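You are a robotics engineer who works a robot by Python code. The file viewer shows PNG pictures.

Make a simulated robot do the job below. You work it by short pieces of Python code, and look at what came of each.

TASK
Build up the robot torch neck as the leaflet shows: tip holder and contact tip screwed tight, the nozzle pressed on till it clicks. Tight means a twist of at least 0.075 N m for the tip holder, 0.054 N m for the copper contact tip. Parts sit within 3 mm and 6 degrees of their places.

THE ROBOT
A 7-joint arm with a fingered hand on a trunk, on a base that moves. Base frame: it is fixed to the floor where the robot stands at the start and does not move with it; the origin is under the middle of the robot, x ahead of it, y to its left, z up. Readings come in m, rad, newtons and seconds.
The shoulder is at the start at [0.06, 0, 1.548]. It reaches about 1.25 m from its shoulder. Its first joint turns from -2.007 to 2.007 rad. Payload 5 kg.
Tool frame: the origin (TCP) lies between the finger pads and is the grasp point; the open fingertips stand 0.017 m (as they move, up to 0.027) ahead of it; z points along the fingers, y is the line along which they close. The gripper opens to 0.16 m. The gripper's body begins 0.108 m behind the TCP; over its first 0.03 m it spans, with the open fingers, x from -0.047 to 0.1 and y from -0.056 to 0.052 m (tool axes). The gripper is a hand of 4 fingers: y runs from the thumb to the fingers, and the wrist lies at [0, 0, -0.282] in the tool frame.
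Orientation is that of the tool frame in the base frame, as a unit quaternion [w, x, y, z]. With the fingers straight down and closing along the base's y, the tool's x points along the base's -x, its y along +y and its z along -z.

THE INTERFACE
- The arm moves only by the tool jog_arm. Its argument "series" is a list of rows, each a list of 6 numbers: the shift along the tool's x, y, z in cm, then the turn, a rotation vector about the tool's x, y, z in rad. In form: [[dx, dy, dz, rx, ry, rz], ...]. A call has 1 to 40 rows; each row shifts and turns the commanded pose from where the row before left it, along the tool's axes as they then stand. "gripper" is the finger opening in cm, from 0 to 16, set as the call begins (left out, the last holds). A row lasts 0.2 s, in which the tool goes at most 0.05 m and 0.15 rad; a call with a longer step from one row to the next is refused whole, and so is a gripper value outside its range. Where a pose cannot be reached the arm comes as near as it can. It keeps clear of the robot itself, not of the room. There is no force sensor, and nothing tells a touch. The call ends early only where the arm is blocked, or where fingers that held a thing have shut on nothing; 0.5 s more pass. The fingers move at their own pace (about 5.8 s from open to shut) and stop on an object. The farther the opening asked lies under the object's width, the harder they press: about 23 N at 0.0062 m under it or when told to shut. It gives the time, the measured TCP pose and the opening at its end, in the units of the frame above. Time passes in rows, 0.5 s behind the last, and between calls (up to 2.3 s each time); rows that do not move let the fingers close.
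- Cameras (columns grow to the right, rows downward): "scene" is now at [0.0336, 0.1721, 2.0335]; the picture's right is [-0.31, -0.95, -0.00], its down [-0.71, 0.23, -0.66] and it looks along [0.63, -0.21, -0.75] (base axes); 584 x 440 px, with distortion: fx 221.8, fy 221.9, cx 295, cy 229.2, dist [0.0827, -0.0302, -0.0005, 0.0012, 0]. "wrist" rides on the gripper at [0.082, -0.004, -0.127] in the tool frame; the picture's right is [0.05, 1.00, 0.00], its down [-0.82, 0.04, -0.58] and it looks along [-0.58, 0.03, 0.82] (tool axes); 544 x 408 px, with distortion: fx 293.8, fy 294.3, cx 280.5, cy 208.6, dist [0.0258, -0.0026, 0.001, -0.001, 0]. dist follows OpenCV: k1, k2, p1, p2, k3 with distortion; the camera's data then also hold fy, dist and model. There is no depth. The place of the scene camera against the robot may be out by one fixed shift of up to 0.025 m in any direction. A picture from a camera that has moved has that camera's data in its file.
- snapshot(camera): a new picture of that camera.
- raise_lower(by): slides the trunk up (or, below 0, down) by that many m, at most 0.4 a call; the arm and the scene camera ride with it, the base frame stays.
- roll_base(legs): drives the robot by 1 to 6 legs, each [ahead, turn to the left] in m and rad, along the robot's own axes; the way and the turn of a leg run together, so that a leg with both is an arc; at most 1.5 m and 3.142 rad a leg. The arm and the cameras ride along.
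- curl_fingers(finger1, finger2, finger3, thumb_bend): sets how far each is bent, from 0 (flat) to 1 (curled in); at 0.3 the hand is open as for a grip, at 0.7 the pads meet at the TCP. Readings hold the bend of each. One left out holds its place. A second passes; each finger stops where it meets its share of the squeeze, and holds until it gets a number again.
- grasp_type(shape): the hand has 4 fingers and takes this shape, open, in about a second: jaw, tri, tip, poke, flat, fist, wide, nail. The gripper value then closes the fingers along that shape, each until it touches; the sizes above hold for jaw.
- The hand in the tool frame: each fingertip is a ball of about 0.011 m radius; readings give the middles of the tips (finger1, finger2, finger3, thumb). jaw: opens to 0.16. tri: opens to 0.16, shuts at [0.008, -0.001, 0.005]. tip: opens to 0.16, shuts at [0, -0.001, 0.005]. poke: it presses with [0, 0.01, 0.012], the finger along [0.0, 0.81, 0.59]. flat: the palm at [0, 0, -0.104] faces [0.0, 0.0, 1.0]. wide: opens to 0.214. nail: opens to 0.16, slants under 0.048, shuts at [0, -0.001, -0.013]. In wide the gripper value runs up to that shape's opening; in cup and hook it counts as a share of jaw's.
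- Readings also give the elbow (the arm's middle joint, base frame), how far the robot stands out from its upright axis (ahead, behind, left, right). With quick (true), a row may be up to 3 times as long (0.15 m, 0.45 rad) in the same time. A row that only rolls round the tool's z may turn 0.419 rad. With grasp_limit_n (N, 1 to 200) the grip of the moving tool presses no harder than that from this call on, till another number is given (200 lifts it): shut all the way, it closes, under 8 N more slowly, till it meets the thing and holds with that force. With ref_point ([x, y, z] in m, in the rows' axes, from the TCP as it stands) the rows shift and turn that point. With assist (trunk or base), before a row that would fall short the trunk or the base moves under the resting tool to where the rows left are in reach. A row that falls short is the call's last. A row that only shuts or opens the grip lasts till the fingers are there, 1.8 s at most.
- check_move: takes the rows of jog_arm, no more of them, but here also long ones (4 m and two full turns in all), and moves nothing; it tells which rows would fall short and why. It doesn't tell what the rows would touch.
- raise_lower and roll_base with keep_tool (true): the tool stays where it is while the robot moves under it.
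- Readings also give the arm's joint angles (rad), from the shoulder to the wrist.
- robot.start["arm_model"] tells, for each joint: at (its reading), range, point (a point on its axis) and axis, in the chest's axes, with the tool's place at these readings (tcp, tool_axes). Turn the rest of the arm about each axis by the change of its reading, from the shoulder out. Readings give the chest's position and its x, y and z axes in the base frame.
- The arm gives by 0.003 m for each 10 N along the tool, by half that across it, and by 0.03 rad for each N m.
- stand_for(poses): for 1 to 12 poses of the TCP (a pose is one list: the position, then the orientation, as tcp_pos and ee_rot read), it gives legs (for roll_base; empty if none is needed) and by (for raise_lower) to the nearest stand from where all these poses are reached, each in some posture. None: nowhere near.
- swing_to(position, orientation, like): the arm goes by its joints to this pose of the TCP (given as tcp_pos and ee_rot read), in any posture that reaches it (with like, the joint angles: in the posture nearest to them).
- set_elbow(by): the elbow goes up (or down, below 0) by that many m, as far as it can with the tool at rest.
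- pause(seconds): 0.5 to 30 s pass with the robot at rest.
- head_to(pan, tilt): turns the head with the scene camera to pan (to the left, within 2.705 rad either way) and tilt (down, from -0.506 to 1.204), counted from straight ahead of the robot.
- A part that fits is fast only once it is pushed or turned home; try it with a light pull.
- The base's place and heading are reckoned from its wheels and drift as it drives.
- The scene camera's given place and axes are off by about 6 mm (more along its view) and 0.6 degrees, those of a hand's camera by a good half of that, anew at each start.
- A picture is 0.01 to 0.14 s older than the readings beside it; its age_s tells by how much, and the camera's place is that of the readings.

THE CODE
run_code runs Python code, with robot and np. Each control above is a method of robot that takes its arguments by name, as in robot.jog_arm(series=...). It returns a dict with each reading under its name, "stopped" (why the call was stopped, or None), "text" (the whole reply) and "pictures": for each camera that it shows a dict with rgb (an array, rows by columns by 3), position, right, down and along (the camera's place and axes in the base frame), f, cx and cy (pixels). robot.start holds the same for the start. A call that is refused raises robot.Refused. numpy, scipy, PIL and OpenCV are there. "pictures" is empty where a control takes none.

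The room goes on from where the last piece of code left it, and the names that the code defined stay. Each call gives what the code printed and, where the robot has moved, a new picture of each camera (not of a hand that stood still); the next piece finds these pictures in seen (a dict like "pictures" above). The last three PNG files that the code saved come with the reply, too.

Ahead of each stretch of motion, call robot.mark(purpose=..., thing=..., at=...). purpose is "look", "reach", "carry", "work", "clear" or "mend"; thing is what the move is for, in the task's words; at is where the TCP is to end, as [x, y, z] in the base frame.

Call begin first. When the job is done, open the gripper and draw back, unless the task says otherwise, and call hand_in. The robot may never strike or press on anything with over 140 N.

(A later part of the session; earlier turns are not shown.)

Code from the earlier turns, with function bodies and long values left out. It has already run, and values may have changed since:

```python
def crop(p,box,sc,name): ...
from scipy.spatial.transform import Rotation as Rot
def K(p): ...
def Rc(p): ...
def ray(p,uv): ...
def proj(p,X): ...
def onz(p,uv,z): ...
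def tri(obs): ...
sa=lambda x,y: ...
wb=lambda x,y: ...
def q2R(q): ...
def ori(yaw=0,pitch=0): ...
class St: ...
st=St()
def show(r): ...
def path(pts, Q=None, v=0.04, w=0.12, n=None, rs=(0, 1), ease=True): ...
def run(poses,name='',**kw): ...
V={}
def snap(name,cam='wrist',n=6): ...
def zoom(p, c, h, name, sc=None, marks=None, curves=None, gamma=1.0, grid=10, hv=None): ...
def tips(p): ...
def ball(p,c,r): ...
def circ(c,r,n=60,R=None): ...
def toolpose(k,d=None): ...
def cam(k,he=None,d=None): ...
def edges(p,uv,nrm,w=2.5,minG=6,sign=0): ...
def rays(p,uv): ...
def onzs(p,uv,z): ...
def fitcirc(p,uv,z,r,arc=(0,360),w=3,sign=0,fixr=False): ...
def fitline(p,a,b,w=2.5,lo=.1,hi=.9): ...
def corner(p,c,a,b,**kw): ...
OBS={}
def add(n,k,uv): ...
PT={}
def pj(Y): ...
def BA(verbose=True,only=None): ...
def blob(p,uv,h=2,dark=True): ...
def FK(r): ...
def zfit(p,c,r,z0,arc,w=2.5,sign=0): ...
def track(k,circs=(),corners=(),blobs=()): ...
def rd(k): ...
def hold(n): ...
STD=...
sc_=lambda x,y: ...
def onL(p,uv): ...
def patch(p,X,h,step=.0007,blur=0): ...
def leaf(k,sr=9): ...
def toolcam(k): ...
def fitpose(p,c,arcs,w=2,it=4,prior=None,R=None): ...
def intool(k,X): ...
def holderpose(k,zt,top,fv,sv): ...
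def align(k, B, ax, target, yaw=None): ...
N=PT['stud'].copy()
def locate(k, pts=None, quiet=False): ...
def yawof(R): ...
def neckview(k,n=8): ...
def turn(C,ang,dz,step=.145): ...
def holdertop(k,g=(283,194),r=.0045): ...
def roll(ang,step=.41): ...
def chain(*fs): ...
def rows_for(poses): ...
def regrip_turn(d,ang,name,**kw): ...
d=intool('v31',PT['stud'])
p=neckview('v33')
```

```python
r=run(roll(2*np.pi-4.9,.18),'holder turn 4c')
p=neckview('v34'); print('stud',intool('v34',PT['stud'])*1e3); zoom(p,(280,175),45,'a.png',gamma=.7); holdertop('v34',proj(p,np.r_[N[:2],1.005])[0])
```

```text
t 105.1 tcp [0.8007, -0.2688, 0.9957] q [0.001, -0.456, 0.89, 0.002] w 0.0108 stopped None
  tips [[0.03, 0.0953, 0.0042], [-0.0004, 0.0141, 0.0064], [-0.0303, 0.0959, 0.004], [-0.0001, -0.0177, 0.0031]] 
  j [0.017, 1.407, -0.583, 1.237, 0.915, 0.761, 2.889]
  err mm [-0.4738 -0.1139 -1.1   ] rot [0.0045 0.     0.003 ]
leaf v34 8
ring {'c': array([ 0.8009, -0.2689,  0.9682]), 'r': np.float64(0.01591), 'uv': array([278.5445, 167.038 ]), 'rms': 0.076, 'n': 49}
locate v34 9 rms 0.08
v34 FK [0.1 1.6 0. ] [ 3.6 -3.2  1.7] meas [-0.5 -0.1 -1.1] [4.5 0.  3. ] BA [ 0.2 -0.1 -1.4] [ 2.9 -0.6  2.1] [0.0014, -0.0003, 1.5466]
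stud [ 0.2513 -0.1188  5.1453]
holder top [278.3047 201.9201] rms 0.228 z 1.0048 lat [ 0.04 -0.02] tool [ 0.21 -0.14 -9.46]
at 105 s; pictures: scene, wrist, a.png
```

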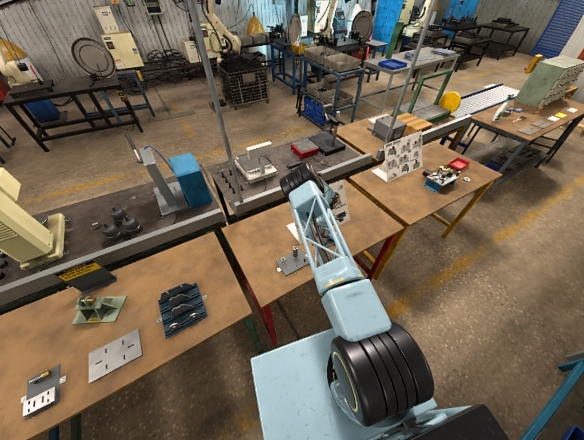

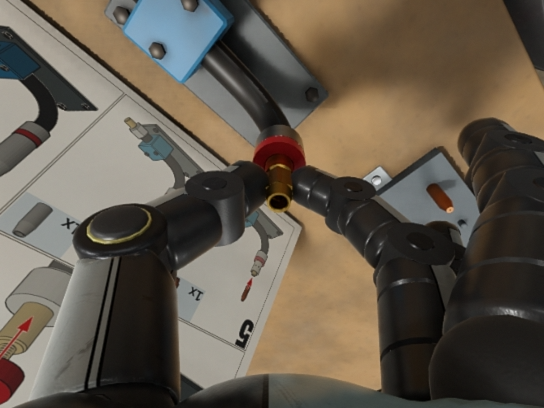

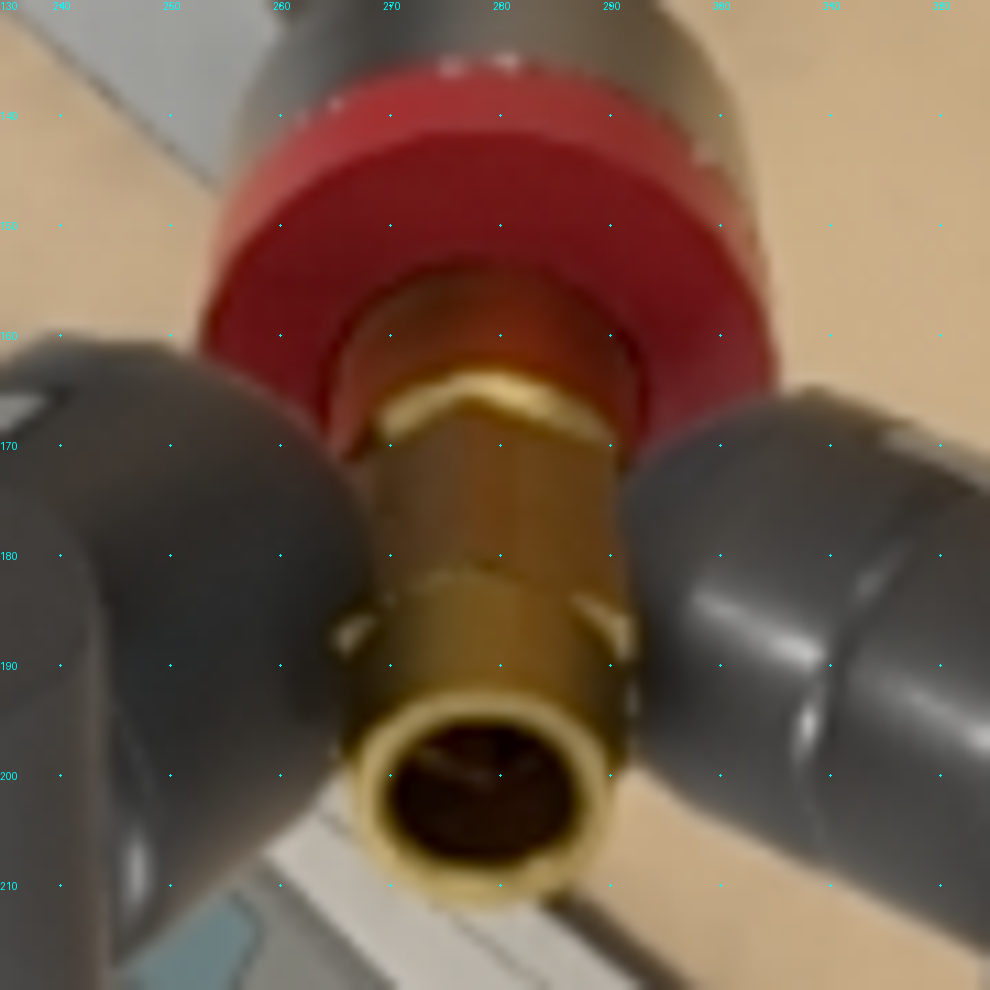

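```python
print([l for l in st.r['text'].split('\n') if 'allow' in l])
for a in [.35,.28,.22,.16]:
    P=chain(lambda:hold(2),lambda:roll(a,.07)); tx=robot.check_move(series=rows_for(P))['text']
    if tx.startswith('every'): break
print(a,tx)
r=run(P,'holder tight',gripper=0,grasp_limit_n=21)
p=neckview('v35'); print('stud',intool('v35',PT['stud'])*1e3); zoom(p,(280,180),30,'a.png',gamma=.55); holdertop('v35',proj(p,np.r_[N[:2],1.005])[0])
```

```text
["joints allow a turn about the tool's z of: [0.175, -6.283]"]
0.28 every row is in reach
fingertips at the last pose, as now bent (base frame): [[0.719, -0.212, 0.993], [0.792, -0.258, 0.991], [0.765, -0.175, 0.993], [0.812, -0.283, 0.994]]
t 106.9 tcp [0.791, -0.2795, 0.9969] q [-0.006, -0.321, 0.947, -0.001] w 0.0033 stopped None
  tips [[0.03, 0.0953, 0.0042], [0.0003, 0.0033, 0.0028], [-0.0301, 0.0937, 0.0039], [0.0001, -0.0076, 0.0004]] 
  j [-0.223, 1.703, -1.176, 1.246, 1.562, 1.154, 3.011]
  err mm [-10.1738 -10.8139   0.1   ] rot [-0.0058  0.0107 -0.0104]
leaf v35 11
ring {'c': array([ 0.8002, -0.2727,  0.9682]), 'r': np.float64(0.01261), 'uv': array([277.7069, 183.514 ]), 'rms': 0.398, 'n': 28}
locate v35 12 rms 0.58
v35 FK [-7.3 -7.2  1.5] [-7.1  8.8 -8. ] meas [-10.2 -10.8   0.1] [ -5.8  10.7 -10.4] BA [-10.1  -8.4   0.3] [-15.   14.1 -18.2] [-0.0017, -0.0027, 1.5465]
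stud [-13.1706   0.2993   6.6369]
holder top [280.6533 223.9039] rms 0.17 z 1.007 lat [-0.94  1.13] tool [-12.75   1.71 -10.17]
at 107 s; pictures: scene, wrist, a.png
```

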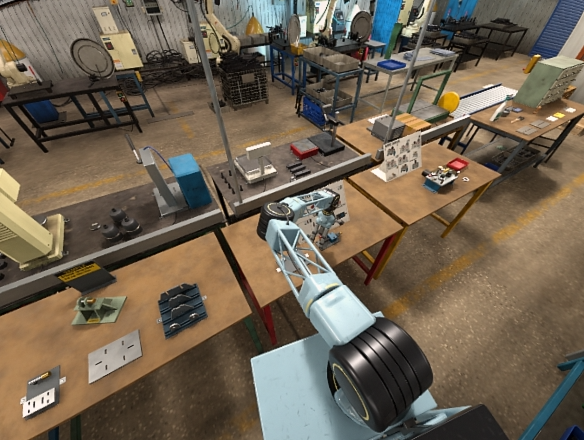

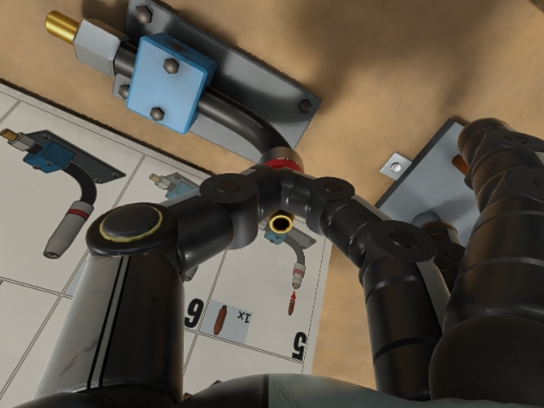

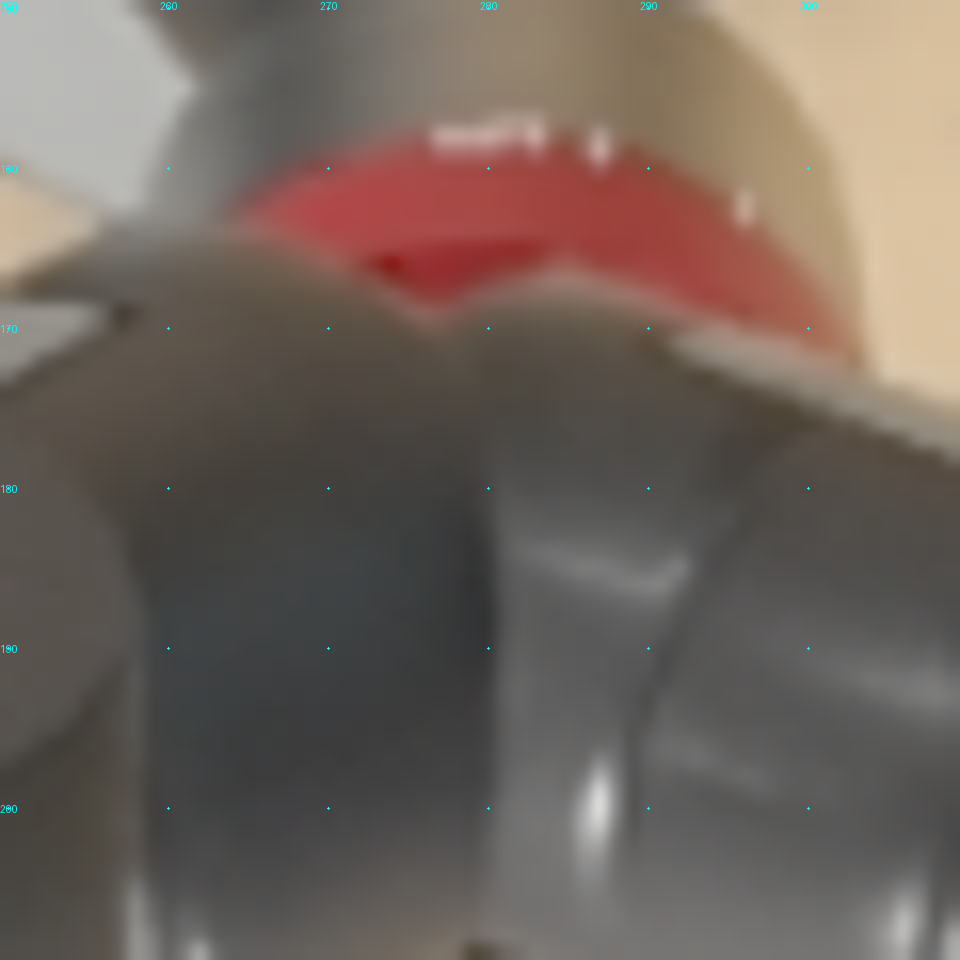

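```python
del OBS['ringN']['v35']; locate('v35'); holdertop('v35',(280.6,223.9)); print(intool('v35',PT['stud']))
c=robot.check_move(series=[[0,0,0,0,0,0]]); print(c)
print(st.p+st.R.apply(st.r['fingertips'])); print(tips(V['v35']))
print(st.r['text'])
```

```text
locate v35 11 rms 0.14
v35 FK [-7.3 -7.2  1.5] [-7.1  8.8 -8. ] meas [-10.2 -10.8   0.1] [ -5.8  10.7 -10.4] BA [-10.2 -10.3  -0.2] [ -7.1  11.  -10.1] [-0.0017, -0.0027, 1.5465]
holder top [280.6477 223.8985] rms 0.168 z 1.0047 lat [-0.08  0.09] tool [-14.2    1.78  -8.33]
[-0.0144  0.0017  0.0062]
{'stopped': None, 'text': 'every row is in reach\nfingertips at the last pose, as now bent (base frame): [[0.719, -0.212, 0.993], [0.799, -0.266, 0.994], [0.766, -0.176, 0.992], [0.805, -0.275, 0.997]]', 'every row is in reach': '', 'fingertips at the last pose, as now bent (base frame)': [[0.719, -0.212, 0.993], [0.799, -0.266, 0.994], [0.766, -0.176, 0.992], [0.805, -0.275, 0.997]], 'pictures': {}}
[[ 0.7188 -0.2121  0.9926]
 [ 0.7989 -0.2663  0.994 ]
 [ 0.7671 -0.1763  0.9929]
 [ 0.8058 -0.2747  0.9964]]
[[ 0.7092 -0.2221  0.9932]
 [ 0.7887 -0.2771  0.9941]
 [ 0.7579 -0.1868  0.9928]
 [ 0.7955 -0.2856  0.9965]]
time: 106.9
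tcp_pos: [0.791, -0.2795, 0.9969]
ee_rot: [-0.006, -0.321, 0.947, -0.001]
width: 0.0033
shape: tip
bend: [0.27, 0.73, 0.27, 0.71]
fingertips: [[0.03, 0.0953, 0.0042], [0.0003, 0.0033, 0.0028], [-0.0301, 0.0937, 0.0039], [0.0001, -0.0076, 0.0004]]
joint angles: [-0.223, 1.703, -1.176, 1.246, 1.562, 1.154, 3.011]
elbow: [0.5496, 0.0685, 1.4649]
joints allow a turn about the tool's z of: [0.0, -5.934]
trunk travel left (down, up): [-0.903, 0.087]
robot x, y, heading: [-0.0025, -0.0018, -0.008]
stands out: [0.857, 0.31, 0.35, 0.353]
chest position: [-0.0017, -0.0027, 1.5465]
chest axes: [[1.0, -0.0032, 0.0012], [0.0032, 1.0, 0.0013], [-0.0012, -0.0013, 1.0]]
head pan, tilt: [-0.318, 0.85]
at 107 s; pictures: scene, wrist
```

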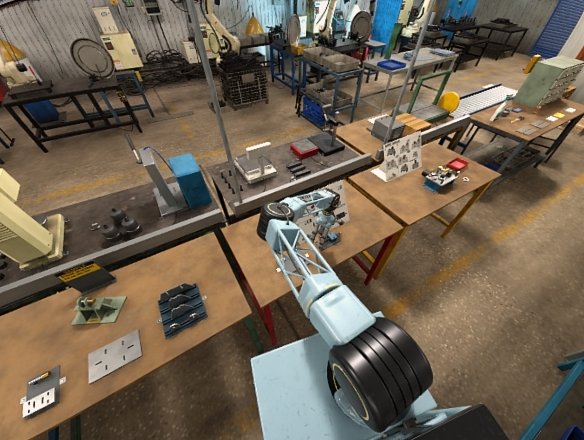

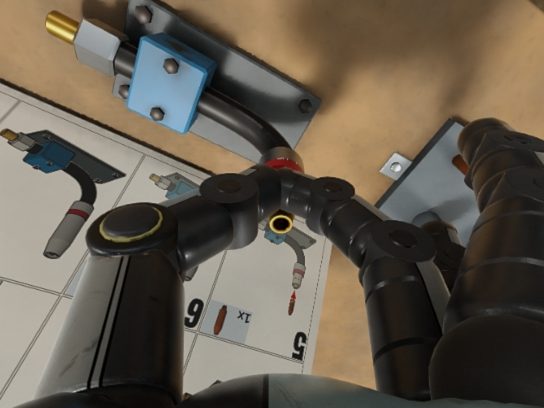

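```python
robot.mark(purpose='mend',thing='tip holder',at=[N[0],N[1],0.995])
c0=st.p.copy(); b=st.R.apply([.0155,0,0])
r=run([(c0+.6*b,st.R),(c0+b,st.R),(c0+b,st.R)],'unload',gripper=3.6)
print(yawof(st.R))
tg=np.array([N[0],N[1],0.996])
P=chain(lambda:path([tg],st.R*Rot.from_rotvec([0,0,-.5]),n=5),lambda:roll(-(5.67-.5)))
r=run(P,'wind back',gripper=3.0)
p=neckview('v36'); d=intool('v36',PT['stud']);print('stud',d*1e3,yawof(st.R)); holdertop('v36',proj(p,np.r_[N[:2],1.0048])[0]); zoom(p,(280,180),35,'a.png',gamma=.6)
```

```text
t 108.8 tcp [0.7889, -0.2785, 0.9957] q [0.001, -0.323, 0.946, -0.001] w 0.0363 stopped None
  tips [[0.03, 0.1231, -0.0133], [-0.0003, 0.0295, 0.0065], [-0.0297, 0.1191, -0.01], [-0.0003, -0.032, 0.0045]] 
  j [-0.222, 1.693, -1.159, 1.272, 1.573, 1.141, 2.978]
  err mm [-0.067  -0.2617 -1.1   ] rot [-0.0012 -0.0025 -0.0059]
0.6640000000000001
t 113.6 tcp [0.8007, -0.2689, 0.9959] q [0.0, -0.026, 1.0, 0.003] w 0.0291 stopped None
  tips [[0.03, 0.1231, -0.0133], [0.0001, 0.0255, 0.006], [-0.0297, 0.1255, -0.0153], [-0.0006, -0.0277, 0.0038]] 
  j [-0.223, 1.702, -1.169, 1.237, 1.571, 1.154, -2.663]
  err mm [-0.7027 -0.0229 -0.1   ] rot [0.006  0.0002 0.0012]
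leaf v36 8
ring {'c': array([ 0.8008, -0.2686,  0.9682]), 'r': np.float64(0.01588), 'uv': array([279.2699, 167.1525]), 'rms': 0.132, 'n': 58}
locate v36 9 rms 0.11
v36 FK [-1.8  0.2  0.2] [ 5.9 -0.9 -0.3] meas [-0.7 -0.  -0.1] [6.  0.2 1.2] BA [-0.4 -0.6  0.5] [  4.6  -0.8 -16.7] [-0.0004, -0.0006, 1.5474]
stud [-0.308   0.4042  6.2365] 0.05081469282041369
holder top [279.1879 202.072 ] rms 0.126 z 1.0052 lat [ 0.01 -0.16] tool [-0.33  0.31 -8.76]
at 114 s; pictures: scene, wrist, a.png
```

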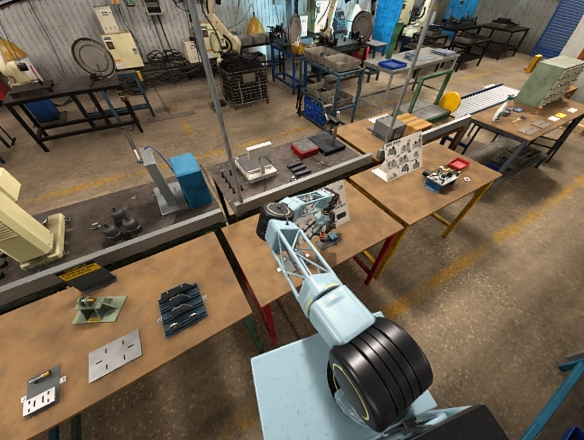

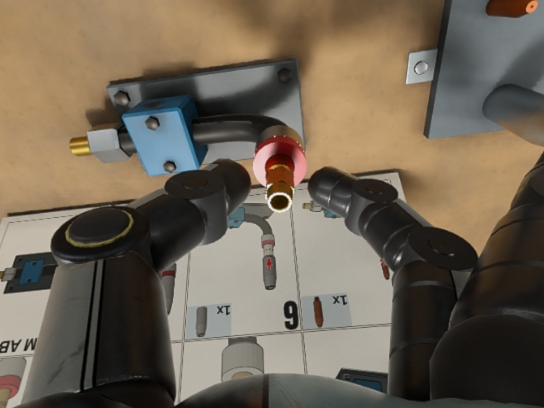

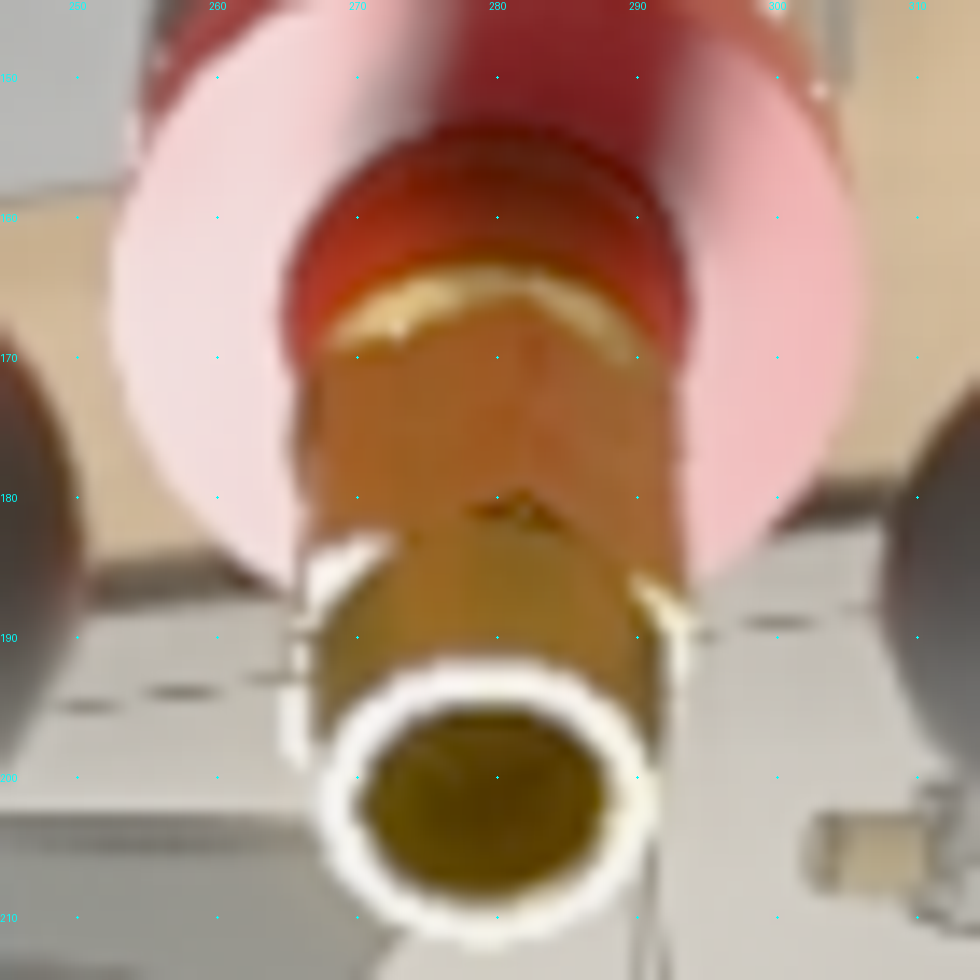

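```python
robot.mark(purpose='work',thing='tip holder',at=[N[0],N[1],0.995])
t=st.p+st.R.apply([-.0003,.0002,.0012])
r=run([(t,st.R*Rot.from_rotvec([0,0,.11]))],'align',gripper=2.0)
r=run(chain(lambda:hold(3),lambda:roll(.36,.06)),'holder tight',gripper=0,grasp_limit_n=21)
p=neckview('v37'); d=intool('v37',PT['stud']);print('stud',d*1e3,yawof(st.R)); holdertop('v37',proj(p,np.r_[N[:2],1.0048])[0]); zoom(p,(280,180),35,'a.png',gamma=.6)
```

```text
t 114.3 tcp [0.8013, -0.2692, 0.9937] q [-0.001, 0.031, 1.0, -0.001] w 0.0225 stopped None
  tips [[0.0302, 0.1211, -0.0125], [-0.0001, 0.0183, 0.0052], [-0.0299, 0.1232, -0.0129], [0.0001, -0.0218, 0.0028]] 
  j [-0.227, 1.709, -1.178, 1.234, 1.574, 1.155, -2.545]
  err mm [-0.3921 -0.5379 -1.1   ] rot [-0.0019  0.0021 -0.0028]
t 116.5 tcp [0.7993, -0.27, 0.9944] q [-0.001, 0.207, 0.978, -0.001] w 0.0168 stopped None
  tips [[0.0294, 0.1021, 0.002], [0.0001, 0.015, 0.004], [-0.0307, 0.0945, 0.0036], [-0.0004, -0.0168, 0.0017]] 
  j [-0.225, 1.71, -1.176, 1.229, 1.569, 1.155, -2.183]
  err mm [-2.3921 -1.3379 -0.4   ] rot [-0.0015  0.0024  0.002 ]
leaf v37 11
ring {'c': array([ 0.8005, -0.27  ,  0.9682]), 'r': np.float64(0.0159), 'uv': array([279.7991, 169.9075]), 'rms': 0.152, 'n': 49}
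locate v37 12 rms 0.05
v37 FK [-1.5  0.1 -0.8] [-1.1  4.7  0.7] meas [-2.4 -1.3 -0.4] [-1.5  2.4  2. ] BA [-1.5 -0.3 -0.4] [-1.   2.7 12.1] [-0.0002, 0.0011, 1.5484]
stud [-1.0138  0.425   4.1747] -0.41918530717958635
holder top [279.1639 205.3846] rms 0.066 z 1.0051 lat [-0.02 -0.05] tool [ -0.98   0.34 -10.67]
at 116 s; pictures: scene, wrist, a.png
```

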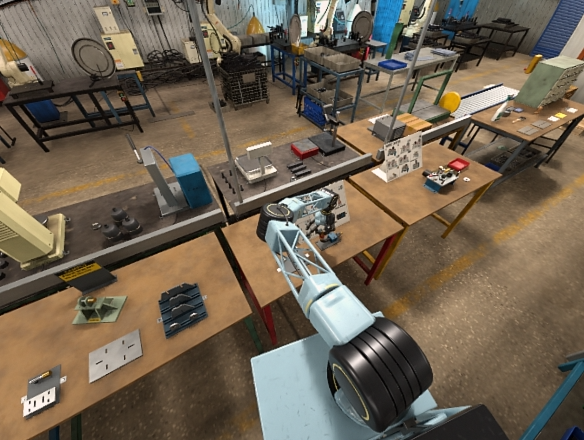

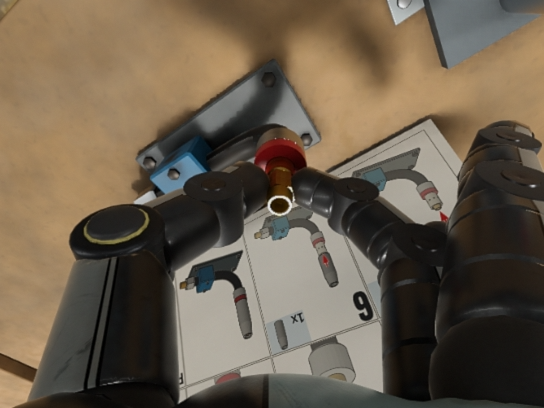

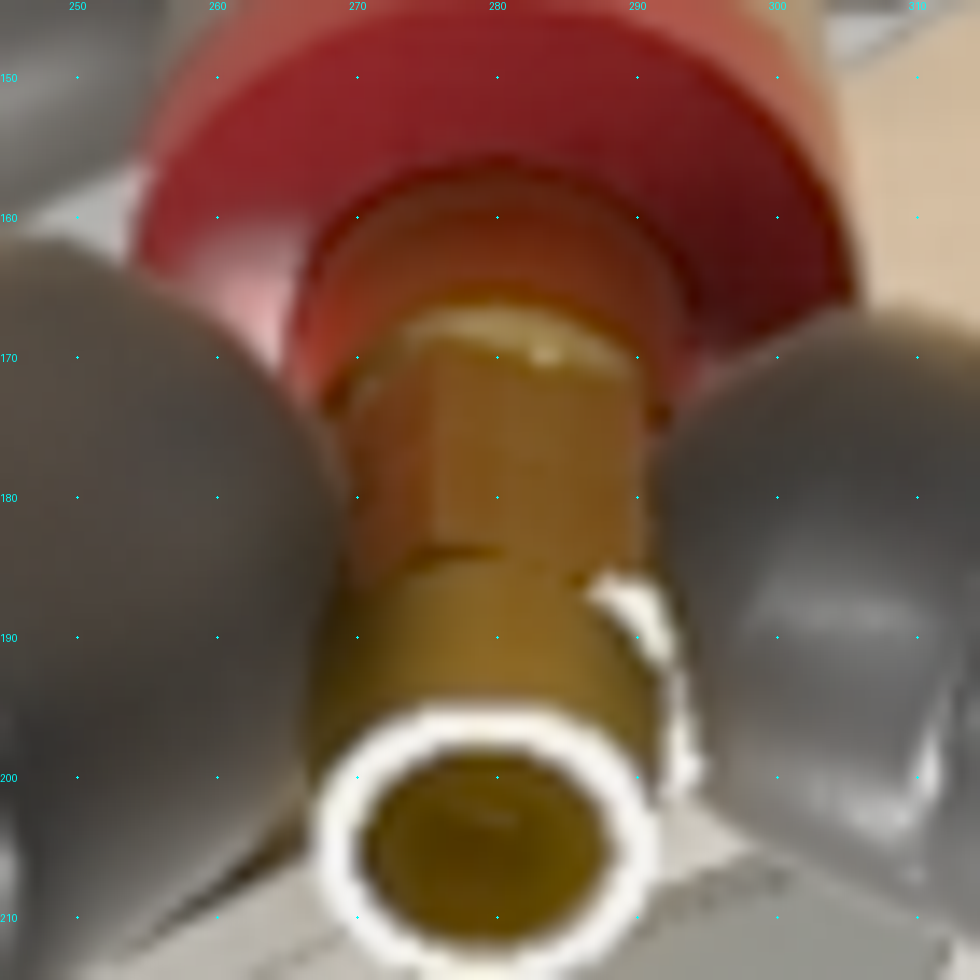

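```python
D=PT['difO'].copy();print(D, tri([(cam('v4'),(250,260.5)),(cam('v20'),(395.5,154.5))]))
robot.mark(purpose='clear',thing='tip holder',at=[N[0],N[1],1.04])
p0=st.p.copy()
r=run(hold(1),'release',gripper=3.6,grasp_limit_n=200)
robot.mark(purpose='reach',thing='gas diffuser',at=[D[0],D[1],0.897])
P=path([p0+[0,0,.045],p0+[-.005,.03,.075],[D[0],D[1]-.03,1.03],[D[0],D[1],.985],[D[0],D[1],.932]],ori(-.75,0),rs=(.2,.9),v=.033)
print(len(P),robot.check_move(series=rows_for(P))['text'])
r=run(P,'over diffuser')
p=snap('v38',n=8); zoom(p,(280,180),55,'a.png',gamma=.7)
track('v38',STD['circs'][:2]+[('nozI',.008,1)],[('plBL','plFL',.3,'plBR',.1),('plFL','plFR',.3,'plBL',.3)]); locate('v38'); print(intool('v38',PT['difO'])*1e3)
```

```text
[0.753  0.0011 0.9002] (array([ 0.7582, -0.0162,  0.882 ]), [array([0.2, 0. ]), array([-0.2,  0.1])])
t 118.2 tcp [0.8001, -0.2685, 0.9936] q [-0.002, 0.209, 0.978, -0.001] w 0.0361 stopped None
  tips [[0.0293, 0.1197, -0.0095], [0.0002, 0.0289, 0.0059], [-0.0295, 0.1207, -0.0116], [0.0007, -0.0303, 0.0042]] 
  j [-0.225, 1.712, -1.176, 1.227, 1.569, 1.154, -2.178]
  err mm [-1.5921  0.1621 -1.2   ] rot [-0.0011  0.0043 -0.0019]
16 every row is in reach
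fingertips at the last pose, as now bent (base frame): [[0.813, 0.109, 0.942], [0.772, 0.022, 0.926], [0.857, 0.069, 0.944], [0.732, -0.021, 0.928]]
t 121.9 tcp [0.7526, 0.0004, 0.9324] q [-0.001, 0.369, 0.93, -0.002] w 0.0361 stopped None
  tips [[0.0298, 0.1239, -0.0146], [0.0002, 0.0289, 0.0059], [-0.0295, 0.1207, -0.0116], [0.0007, -0.0303, 0.0042]] 
  j [-0.665, 1.712, -1.035, 1.47, 1.669, 1.028, -1.686]
  err mm [-0.4202 -0.6729  0.4   ] rot [-0.003   0.0033 -0.0054]
difO {'c': array([0.753 , 0.0002, 0.9002]), 'r': np.float64(0.01168), 'uv': array([279.4049, 164.2558]), 'rms': 0.103, 'n': 60}
difI {'c': array([0.753 , 0.0003, 0.8996]), 'r': np.float64(0.00829), 'uv': array([279.5253, 163.7761]), 'rms': 0.098, 'n': 60}
nozI {'c': array([ 0.7761, -0.086 ,  0.9467]), 'r': np.float64(0.0083), 'uv': array([196.3498, 305.8504]), 'rms': 0.141, 'n': 60}
plBL [348.1961 128.8434] [-0.5209  1.2626]
plFL [182.1548 -11.2683] [-0.5682  0.2656]
locate v38 5 rms 0.15
v38 FK [ 0.  -0.6  0.4] [-2.9  4.3 -4.7] meas [-0.4 -0.7  0.4] [-3.   3.3 -5.4] BA [-0.3 -0.  -0.1] [-3.8  3.7 -2.4] [0.0005, -0.0002, 1.5484]
[-0.2143  0.43   31.7279]
at 122 s; pictures: scene, wrist, a.png
```

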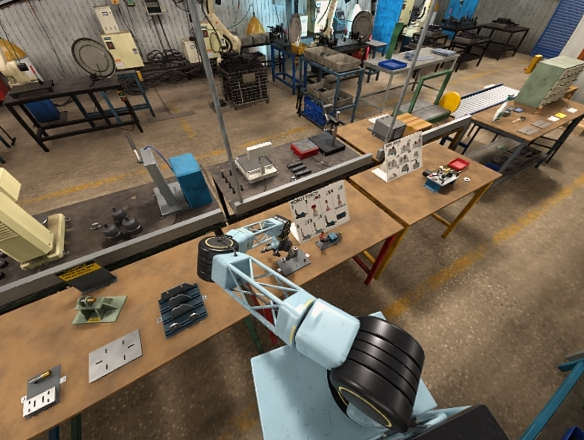

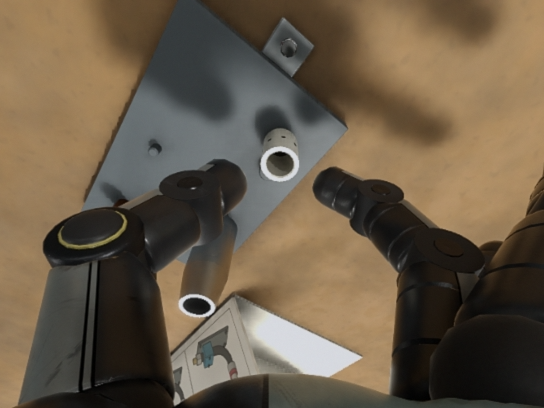

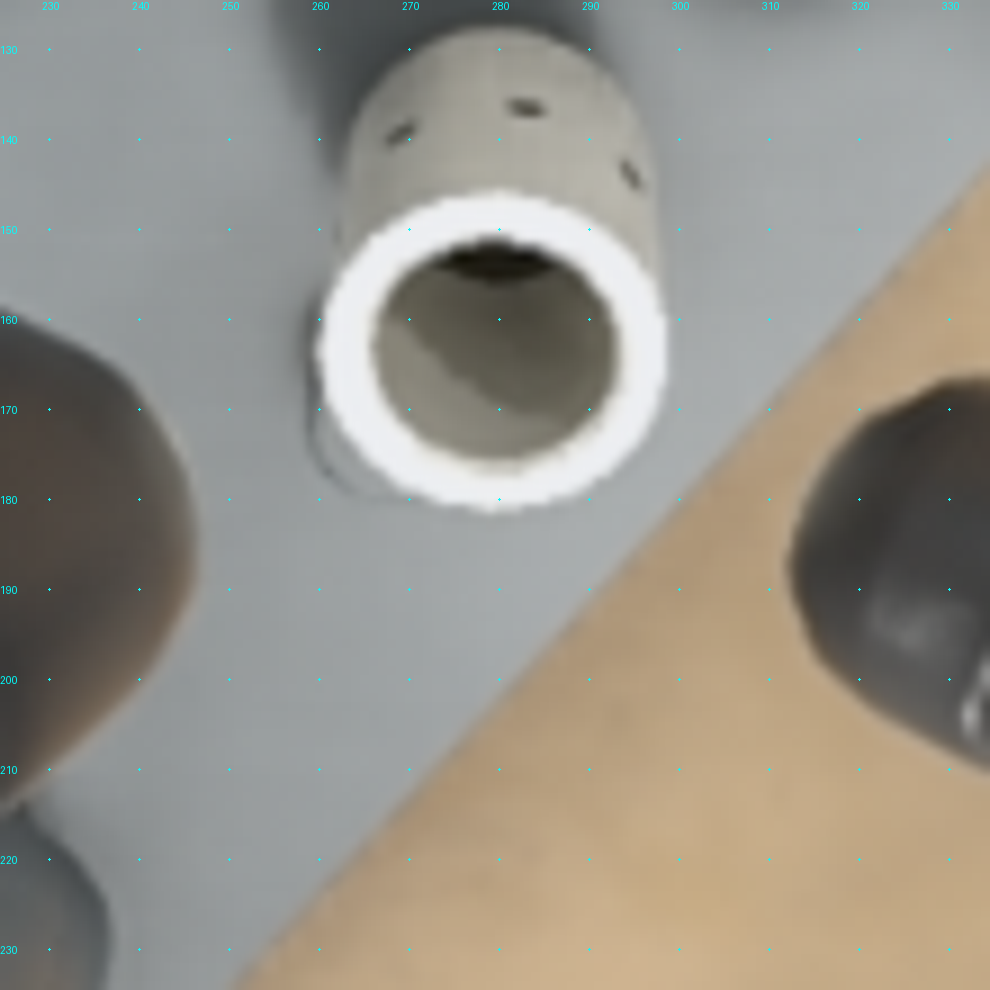

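```python
t=st.p+st.R.apply([-.0002,.0002,0]); t[2]=.8975
r=run(path([t+[0,0,.015],t],v=.014),'diff down',gripper=3.0)
p=snap('v39',n=6); track('v39',STD['circs'][:2],[('plBL','plFL',.3,'plBR',.05),('tabFL','tabFR',.08,'tabBL',.9)]); locate('v39'); d=intool('v39',PT['difO']);print(d*1e3)
if np.hypot(*d[:2])<.002:
    t=st.p+st.R.apply([d[0],d[1]-.0003,0])
    r=run([(t,st.R),(t,st.R)],'diff close',gripper=0,grasp_limit_n=7)
    p=snap('v40',n=8); zoom(p,(280,180),45,'a.png',gamma=.8)
```

```text
t 123.2 tcp [0.7532, -0.0004, 0.8958] q [-0.001, 0.369, 0.93, -0.002] w 0.0308 stopped None
  tips [[0.0301, 0.1218, -0.012], [-0.0008, 0.0249, 0.0055], [-0.0299, 0.1233, -0.0127], [-0.0002, -0.0264, 0.0041]] 
  j [-0.649, 1.761, -1.018, 1.414, 1.691, 1.002, -1.67]
  err mm [-0.1028 -1.4829 -1.7   ] rot [-0.003   0.0033 -0.0054]
difO {'c': array([0.7531, 0.0001, 0.9002]), 'r': np.float64(0.01155), 'uv': array([279.2051, 195.9407]), 'rms': 0.084, 'n': 60}
difI {'c': array([0.753 , 0.0002, 0.8996]), 'r': np.float64(0.00823), 'uv': array([279.2936, 195.1759]), 'rms': 0.074, 'n': 60}
plBL [362.2611 147.9265] [ 0.8888 -1.047 ]
tabFL [282.8949  19.4293] [-1.4413  1.3557]
locate v39 4 rms 0.91
v39 FK [-0.3 -0.2 -0.4] [-3.3  4.  -3.7] meas [-0.1 -1.5 -1.7] [-3.   3.3 -5.4] BA [-0.1 -0.8 -2.1] [-4.3  4.4 -8.3] [0.0005, -0.0002, 1.5482]
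[ 0.7089  0.417  -4.7614]
t 124.9 tcp [0.7511, 0.0005, 0.8963] q [-0.001, 0.369, 0.93, -0.002] w 0.0188 stopped None
  tips [[0.0302, 0.104, 0.0005], [0.0005, 0.0203, 0.0064], [-0.03, 0.1039, 0.0001], [0.0005, -0.021, 0.0036]] 
  j [-0.651, 1.759, -1.016, 1.419, 1.691, 1.002, -1.674]
  err mm [-1.7639 -1.1517 -1.2   ] rot [-0.003   0.0033 -0.0054]
at 125 s; pictures: scene, wrist, a.png
```

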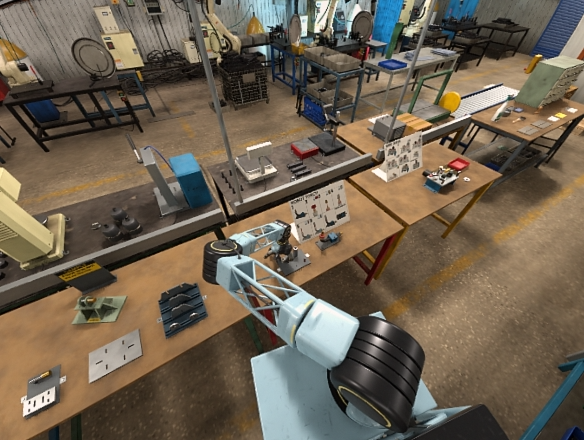

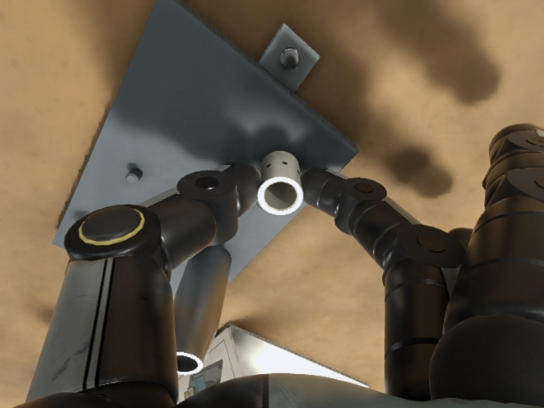

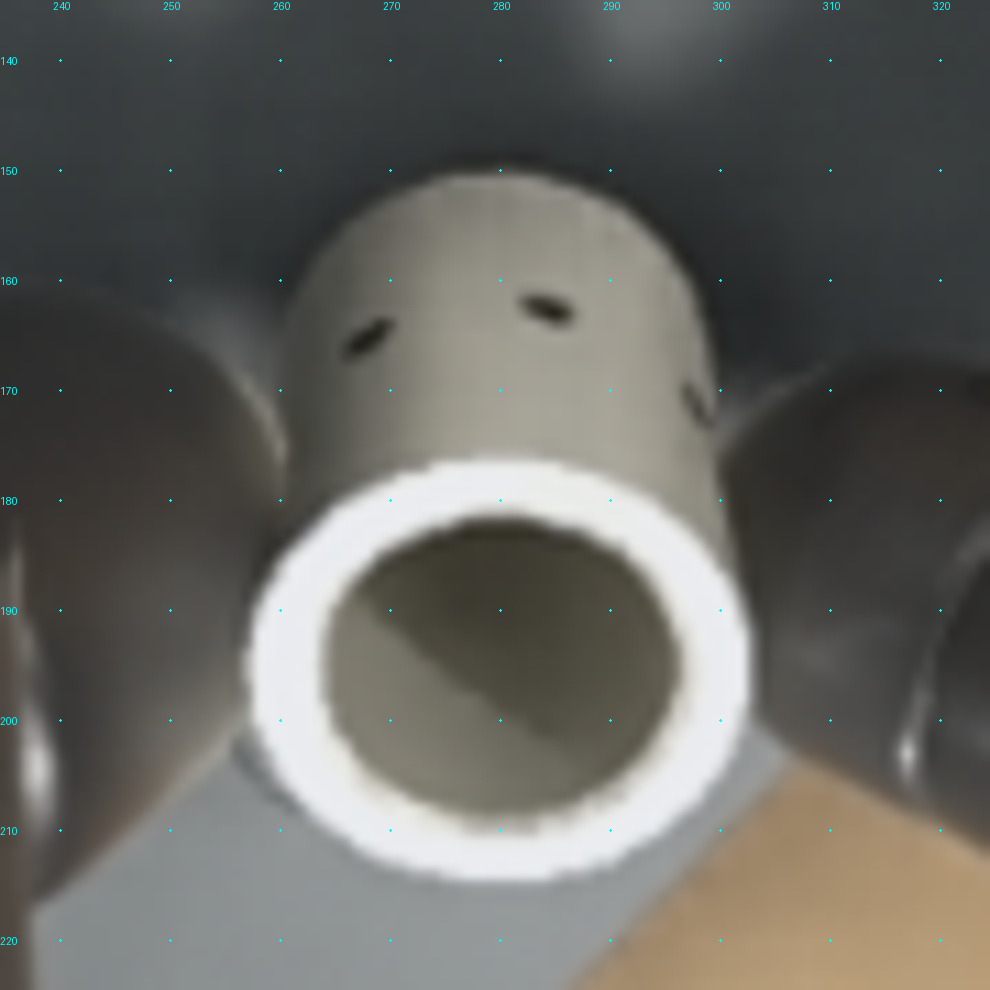

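```python
del OBS['tabFL']['v39']; del OBS['plBL']['v39']; del OBS['plFL']['v38']
robot.mark(purpose='carry',thing='gas diffuser',at=[N[0],N[1],0.995])
p0=st.p.copy()
P=path([p0+[0,0,.06],p0+[0,-0.01,.16],[N[0]-.005,N[1]+.03,1.075],[N[0],N[1],1.06],[N[0],N[1],1.040]],ori(-.55,0),rs=(.25,.9),v=.033)
r=run(P,'diff carry')
p=neckview('v41',10); zoom(p,(280,165),55,'a.png',gamma=.8)
def diffpose(k,zt,g=(280,196)):
    p=toolcam(k); a=fitcirc(p,g,zt,.0116,w=2.5,sign=-1); b=fitcirc(p,g,zt,.0082,w=2.5,sign=1)
    c=fitcirc(p,proj(p,a['c']+[0,0,.03])[0],zt+.030,.0114,arc=(-80,80),w=2.5,fixr=True)
    print(k,'top',a['c']*1e3,a['r'],b['c']*1e3,b['r'],'bot',c['c']*1e3,c['rms'],'axis',(c['c']-a['c'])/.03); return a['c'],c['c']
diffpose('v39',-.0036);diffpose('v40',-.0036);T,B=diffpose('v41',-.0036)
print(intool('v41',np.r_[N[:2],1.005])*1e3,intool('v41',np.r_[N[:2],0.968])*1e3)
```

```text
t 128.7 tcp [0.8008, -0.2685, 1.0399] q [0.0, 0.276, 0.961, 0.002] w 0.0188 stopped None
  tips [[0.0295, 0.0946, 0.0052], [0.0004, 0.0195, 0.0058], [-0.0296, 0.0939, 0.0048], [0.0005, -0.021, 0.0036]] 
  j [-0.244, 1.655, -1.201, 1.286, 1.552, 1.192, -2.068]
  err mm [-0.6027  0.3771 -0.1   ] rot [ 0.0039 -0.0011 -0.0093]
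leaf v41 16
ring {'c': array([ 0.8012, -0.2666,  0.9682]), 'r': np.float64(0.01594), 'uv': array([281.431 , 137.7941]), 'rms': 0.153, 'n': 52}
locate v41 17 rms 0.03
v41 FK [ 0.  -0.9 -0.2] [ 1.  -3.1 -7.7] meas [-0.6  0.4 -0.1] [ 3.9 -1.1 -9.3] BA [-0.6 -1.8  0.3] [ 2.2 -2.4 -9.3] [0.0002, -0.0002, 1.5484]
v39 top [-0.0794  0.2871 -3.6   ] 0.01163 [ 0.3765  0.3069 -3.6   ] 0.00825 bot [ 0.176   0.4499 26.4   ] 0.084 axis [0.0085 0.0054 1.    ]
v40 top [-0.2845  0.6449 -3.6   ] 0.01151 [ 0.1554  0.6376 -3.6   ] 0.00821 bot [-0.1922  0.3056 26.4   ] 0.062 axis [ 0.0031 -0.0113  1.    ]
v41 top [-0.2281  0.608  -3.6   ] 0.0115 [ 0.1829  0.6165 -3.6   ] 0.0082 bot [-0.1637  0.3597 26.4   ] 0.146 axis [ 0.0021 -0.0083  1.    ]
[ 0.4733  1.703  35.2921] [ 0.5048  1.5881 72.2919]
at 129 s; pictures: scene, wrist, a.png
```

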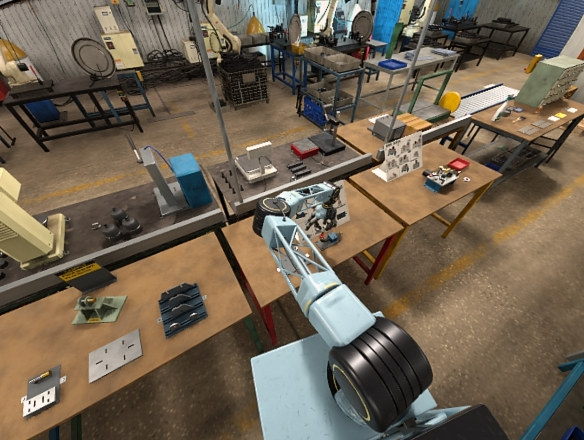

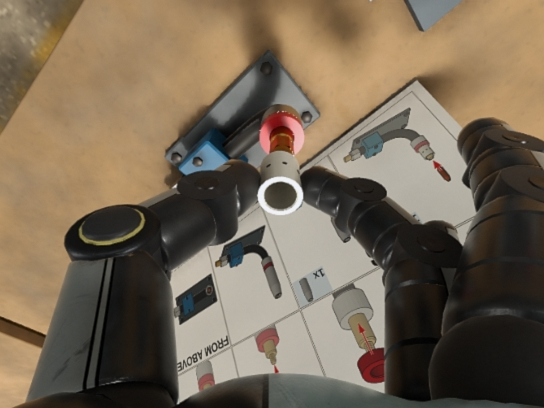

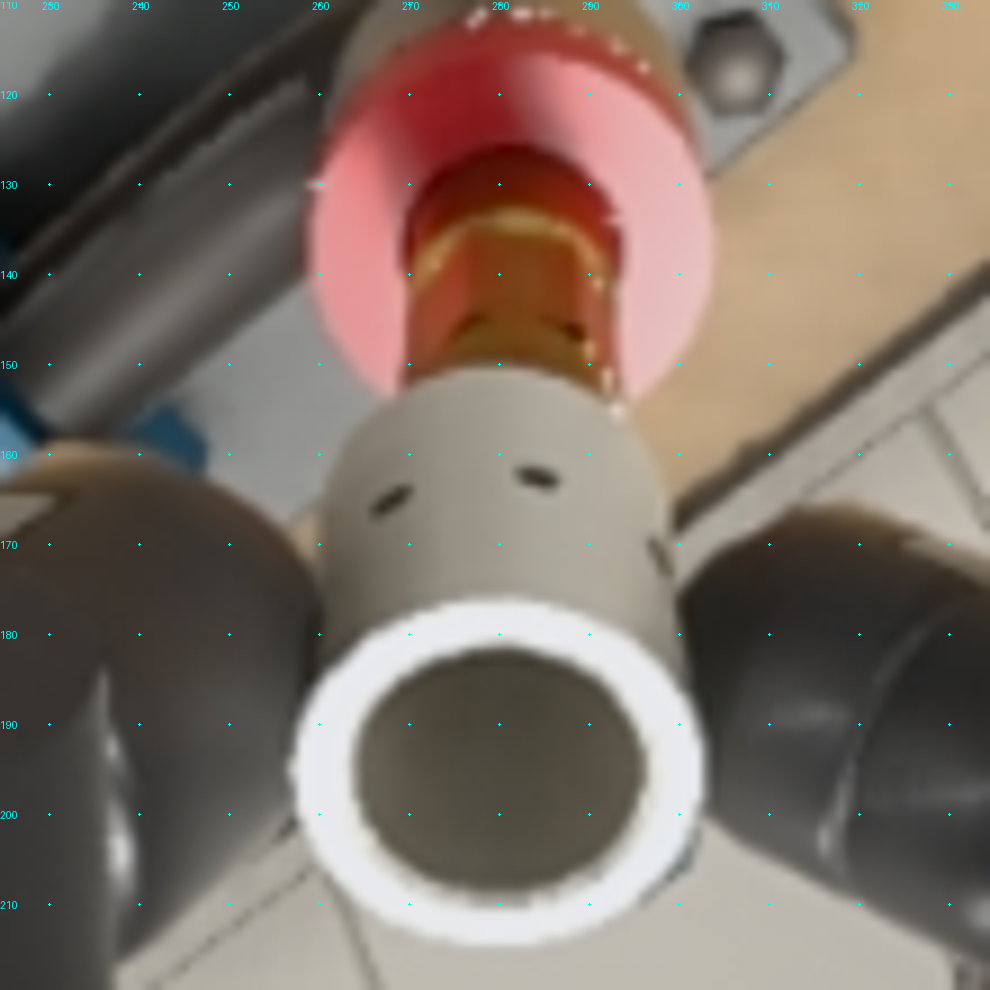

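```python
t,Q=align('v41',np.array([-.0002,.0003,.0264]),np.array([-.005,-.012,1]),np.r_[N[:2],.999])
r=run(path([t+[0,0,.010],t],Q,n=4,rs=(0,.6)),'diff over')
p=neckview('v42',8); zoom(p,(280,165),55,'a.png',gamma=.8);T,B=diffpose('v42',-.0036)
print(intool('v42',np.r_[N[:2],1.029])*1e3,intool('v42',np.r_[N[:2],.996])*1e3)
```

```text
t 129.8 tcp [0.8014, -0.2684, 1.0256] q [-0.001, 0.271, 0.963, 0.006] w 0.0188 stopped None
  tips [[0.0295, 0.0946, 0.0052], [0.0004, 0.0195, 0.0058], [-0.0296, 0.0939, 0.0048], [0.0005, -0.021, 0.0036]] 
  j [-0.234, 1.665, -1.183, 1.271, 1.557, 1.18, -2.073]
  err mm [-0.2038 -0.8078  0.4919] rot [ 0.0014 -0.0016  0.0014]
leaf v42 17
ring {'c': array([ 0.8011, -0.2686,  0.9682]), 'r': np.float64(0.01593), 'uv': array([277.7976, 146.7337]), 'rms': 0.166, 'n': 53}
locate v42 18 rms 0.05
v42 FK [-0.5 -0.8  0.7] [-0.3 -4.3 -2.4] meas [-0.2 -0.8  0.5] [ 1.4 -1.6  1.4] BA [-0.4 -1.   1.5] [-0.2 -4.6 -0.4] [0.0005, -0.0001, 1.5484]
v42 top [-0.2375  0.6279 -3.6   ] 0.01151 [ 0.172   0.6216 -3.6   ] 0.00819 bot [-0.1691  0.2975 26.4   ] 0.184 axis [ 0.0023 -0.011   1.    ]
[-0.314  -0.123  -2.3695] [-0.3733 -0.4924 30.6284]
at 130 s; pictures: scene, wrist, a.png
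```

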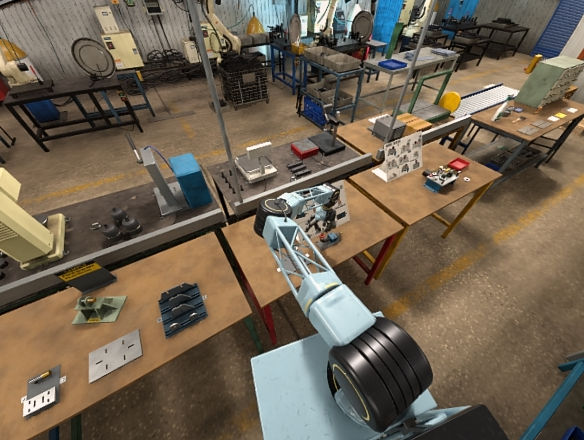

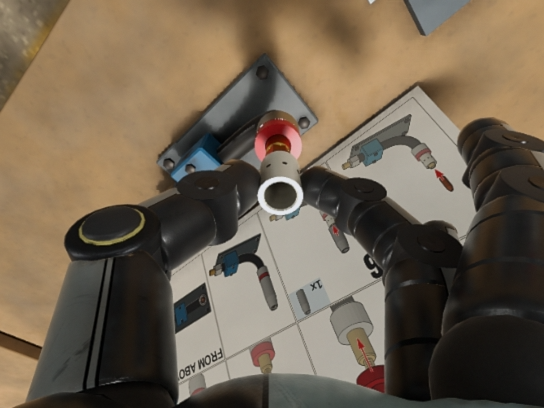

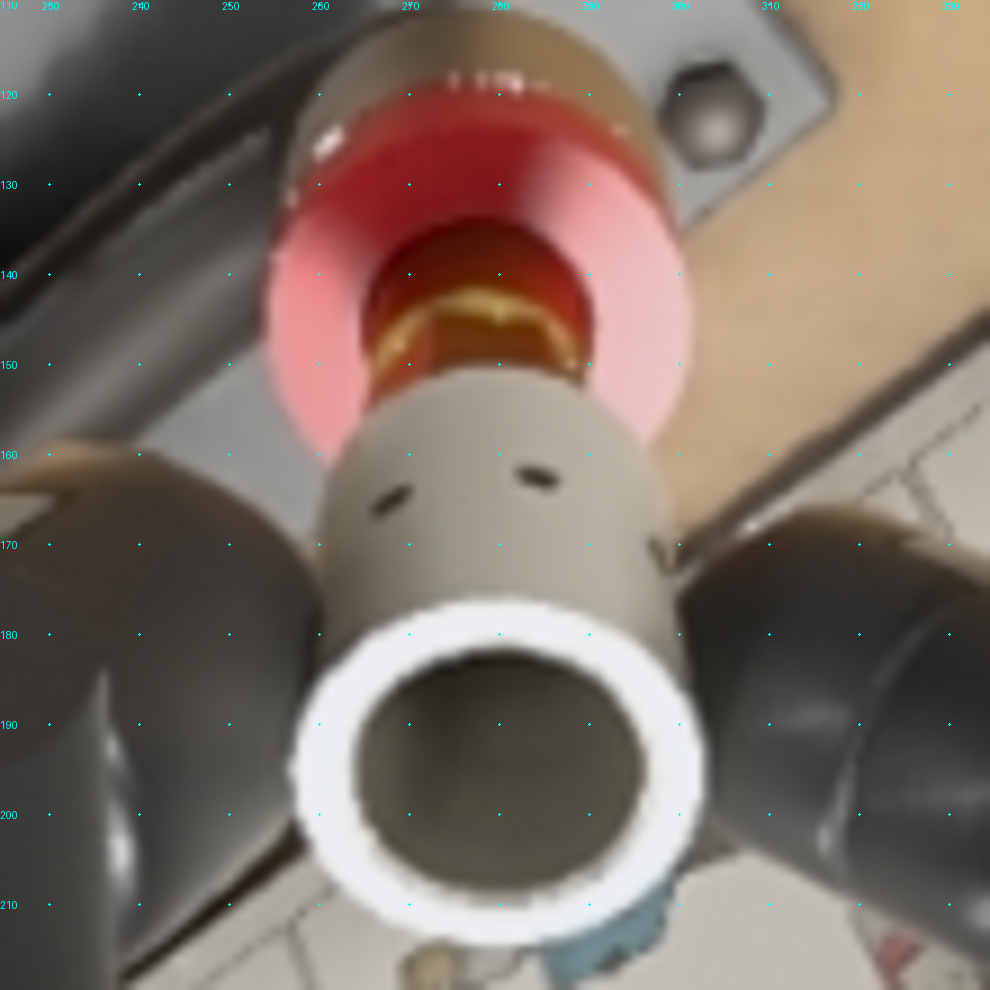

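```python
p0=st.p+st.R.apply([-.00015,-.0007,0]);p0[2]=st.p[2]
r=run([(p0+[0,0,-d],st.R) for d in [.001,.003,.005,.007,.009,.011]],'diff in')
p=neckview('v43',8); zoom(p,(280,165),55,'a.png',gamma=.8);T,B=diffpose('v43',-.0036)
print(intool('v43',np.r_[N[:2],1.019])*1e3,intool('v43',np.r_[N[:2],.981])*1e3)
```

```text
t 131.5 tcp [0.8006, -0.2685, 1.0135] q [0.0, 0.272, 0.962, 0.005] w 0.0188 stopped None
  tips [[0.0295, 0.0946, 0.0052], [0.0004, 0.0195, 0.0058], [-0.0296, 0.0939, 0.0048], [0.0005, -0.021, 0.0036]] 
  j [-0.227, 1.676, -1.171, 1.257, 1.559, 1.166, -2.07]
  err mm [-0.7658 -0.2326 -0.6081] rot [-0.001  -0.003  -0.0011]
leaf v43 16
ring {'c': array([ 0.801 , -0.2683,  0.9682]), 'r': np.float64(0.0159), 'uv': array([279.0608, 154.7943]), 'rms': 0.171, 'n': 53}
locate v43 17 rms 0.09
v43 FK [-0.5 -0.1 -0.4] [ 0.1 -4.3 -1.6] meas [-0.8 -0.2 -0.6] [-1.  -3.  -1.1] BA [-0.9 -0.7  0.6] [-0.7 -4.8 -1.5] [0.0004, -0.0003, 1.5484]
v43 top [-0.2516  0.6217 -3.6   ] 0.01151 [ 0.166   0.6067 -3.6   ] 0.00817 bot [-0.1704  0.2431 26.4   ] 0.144 axis [ 0.0027 -0.0126  1.    ]
[-0.7055  0.6236 -4.3253] [-0.7572  0.2104 33.6724]
at 131 s; pictures: scene, wrist, a.png
```

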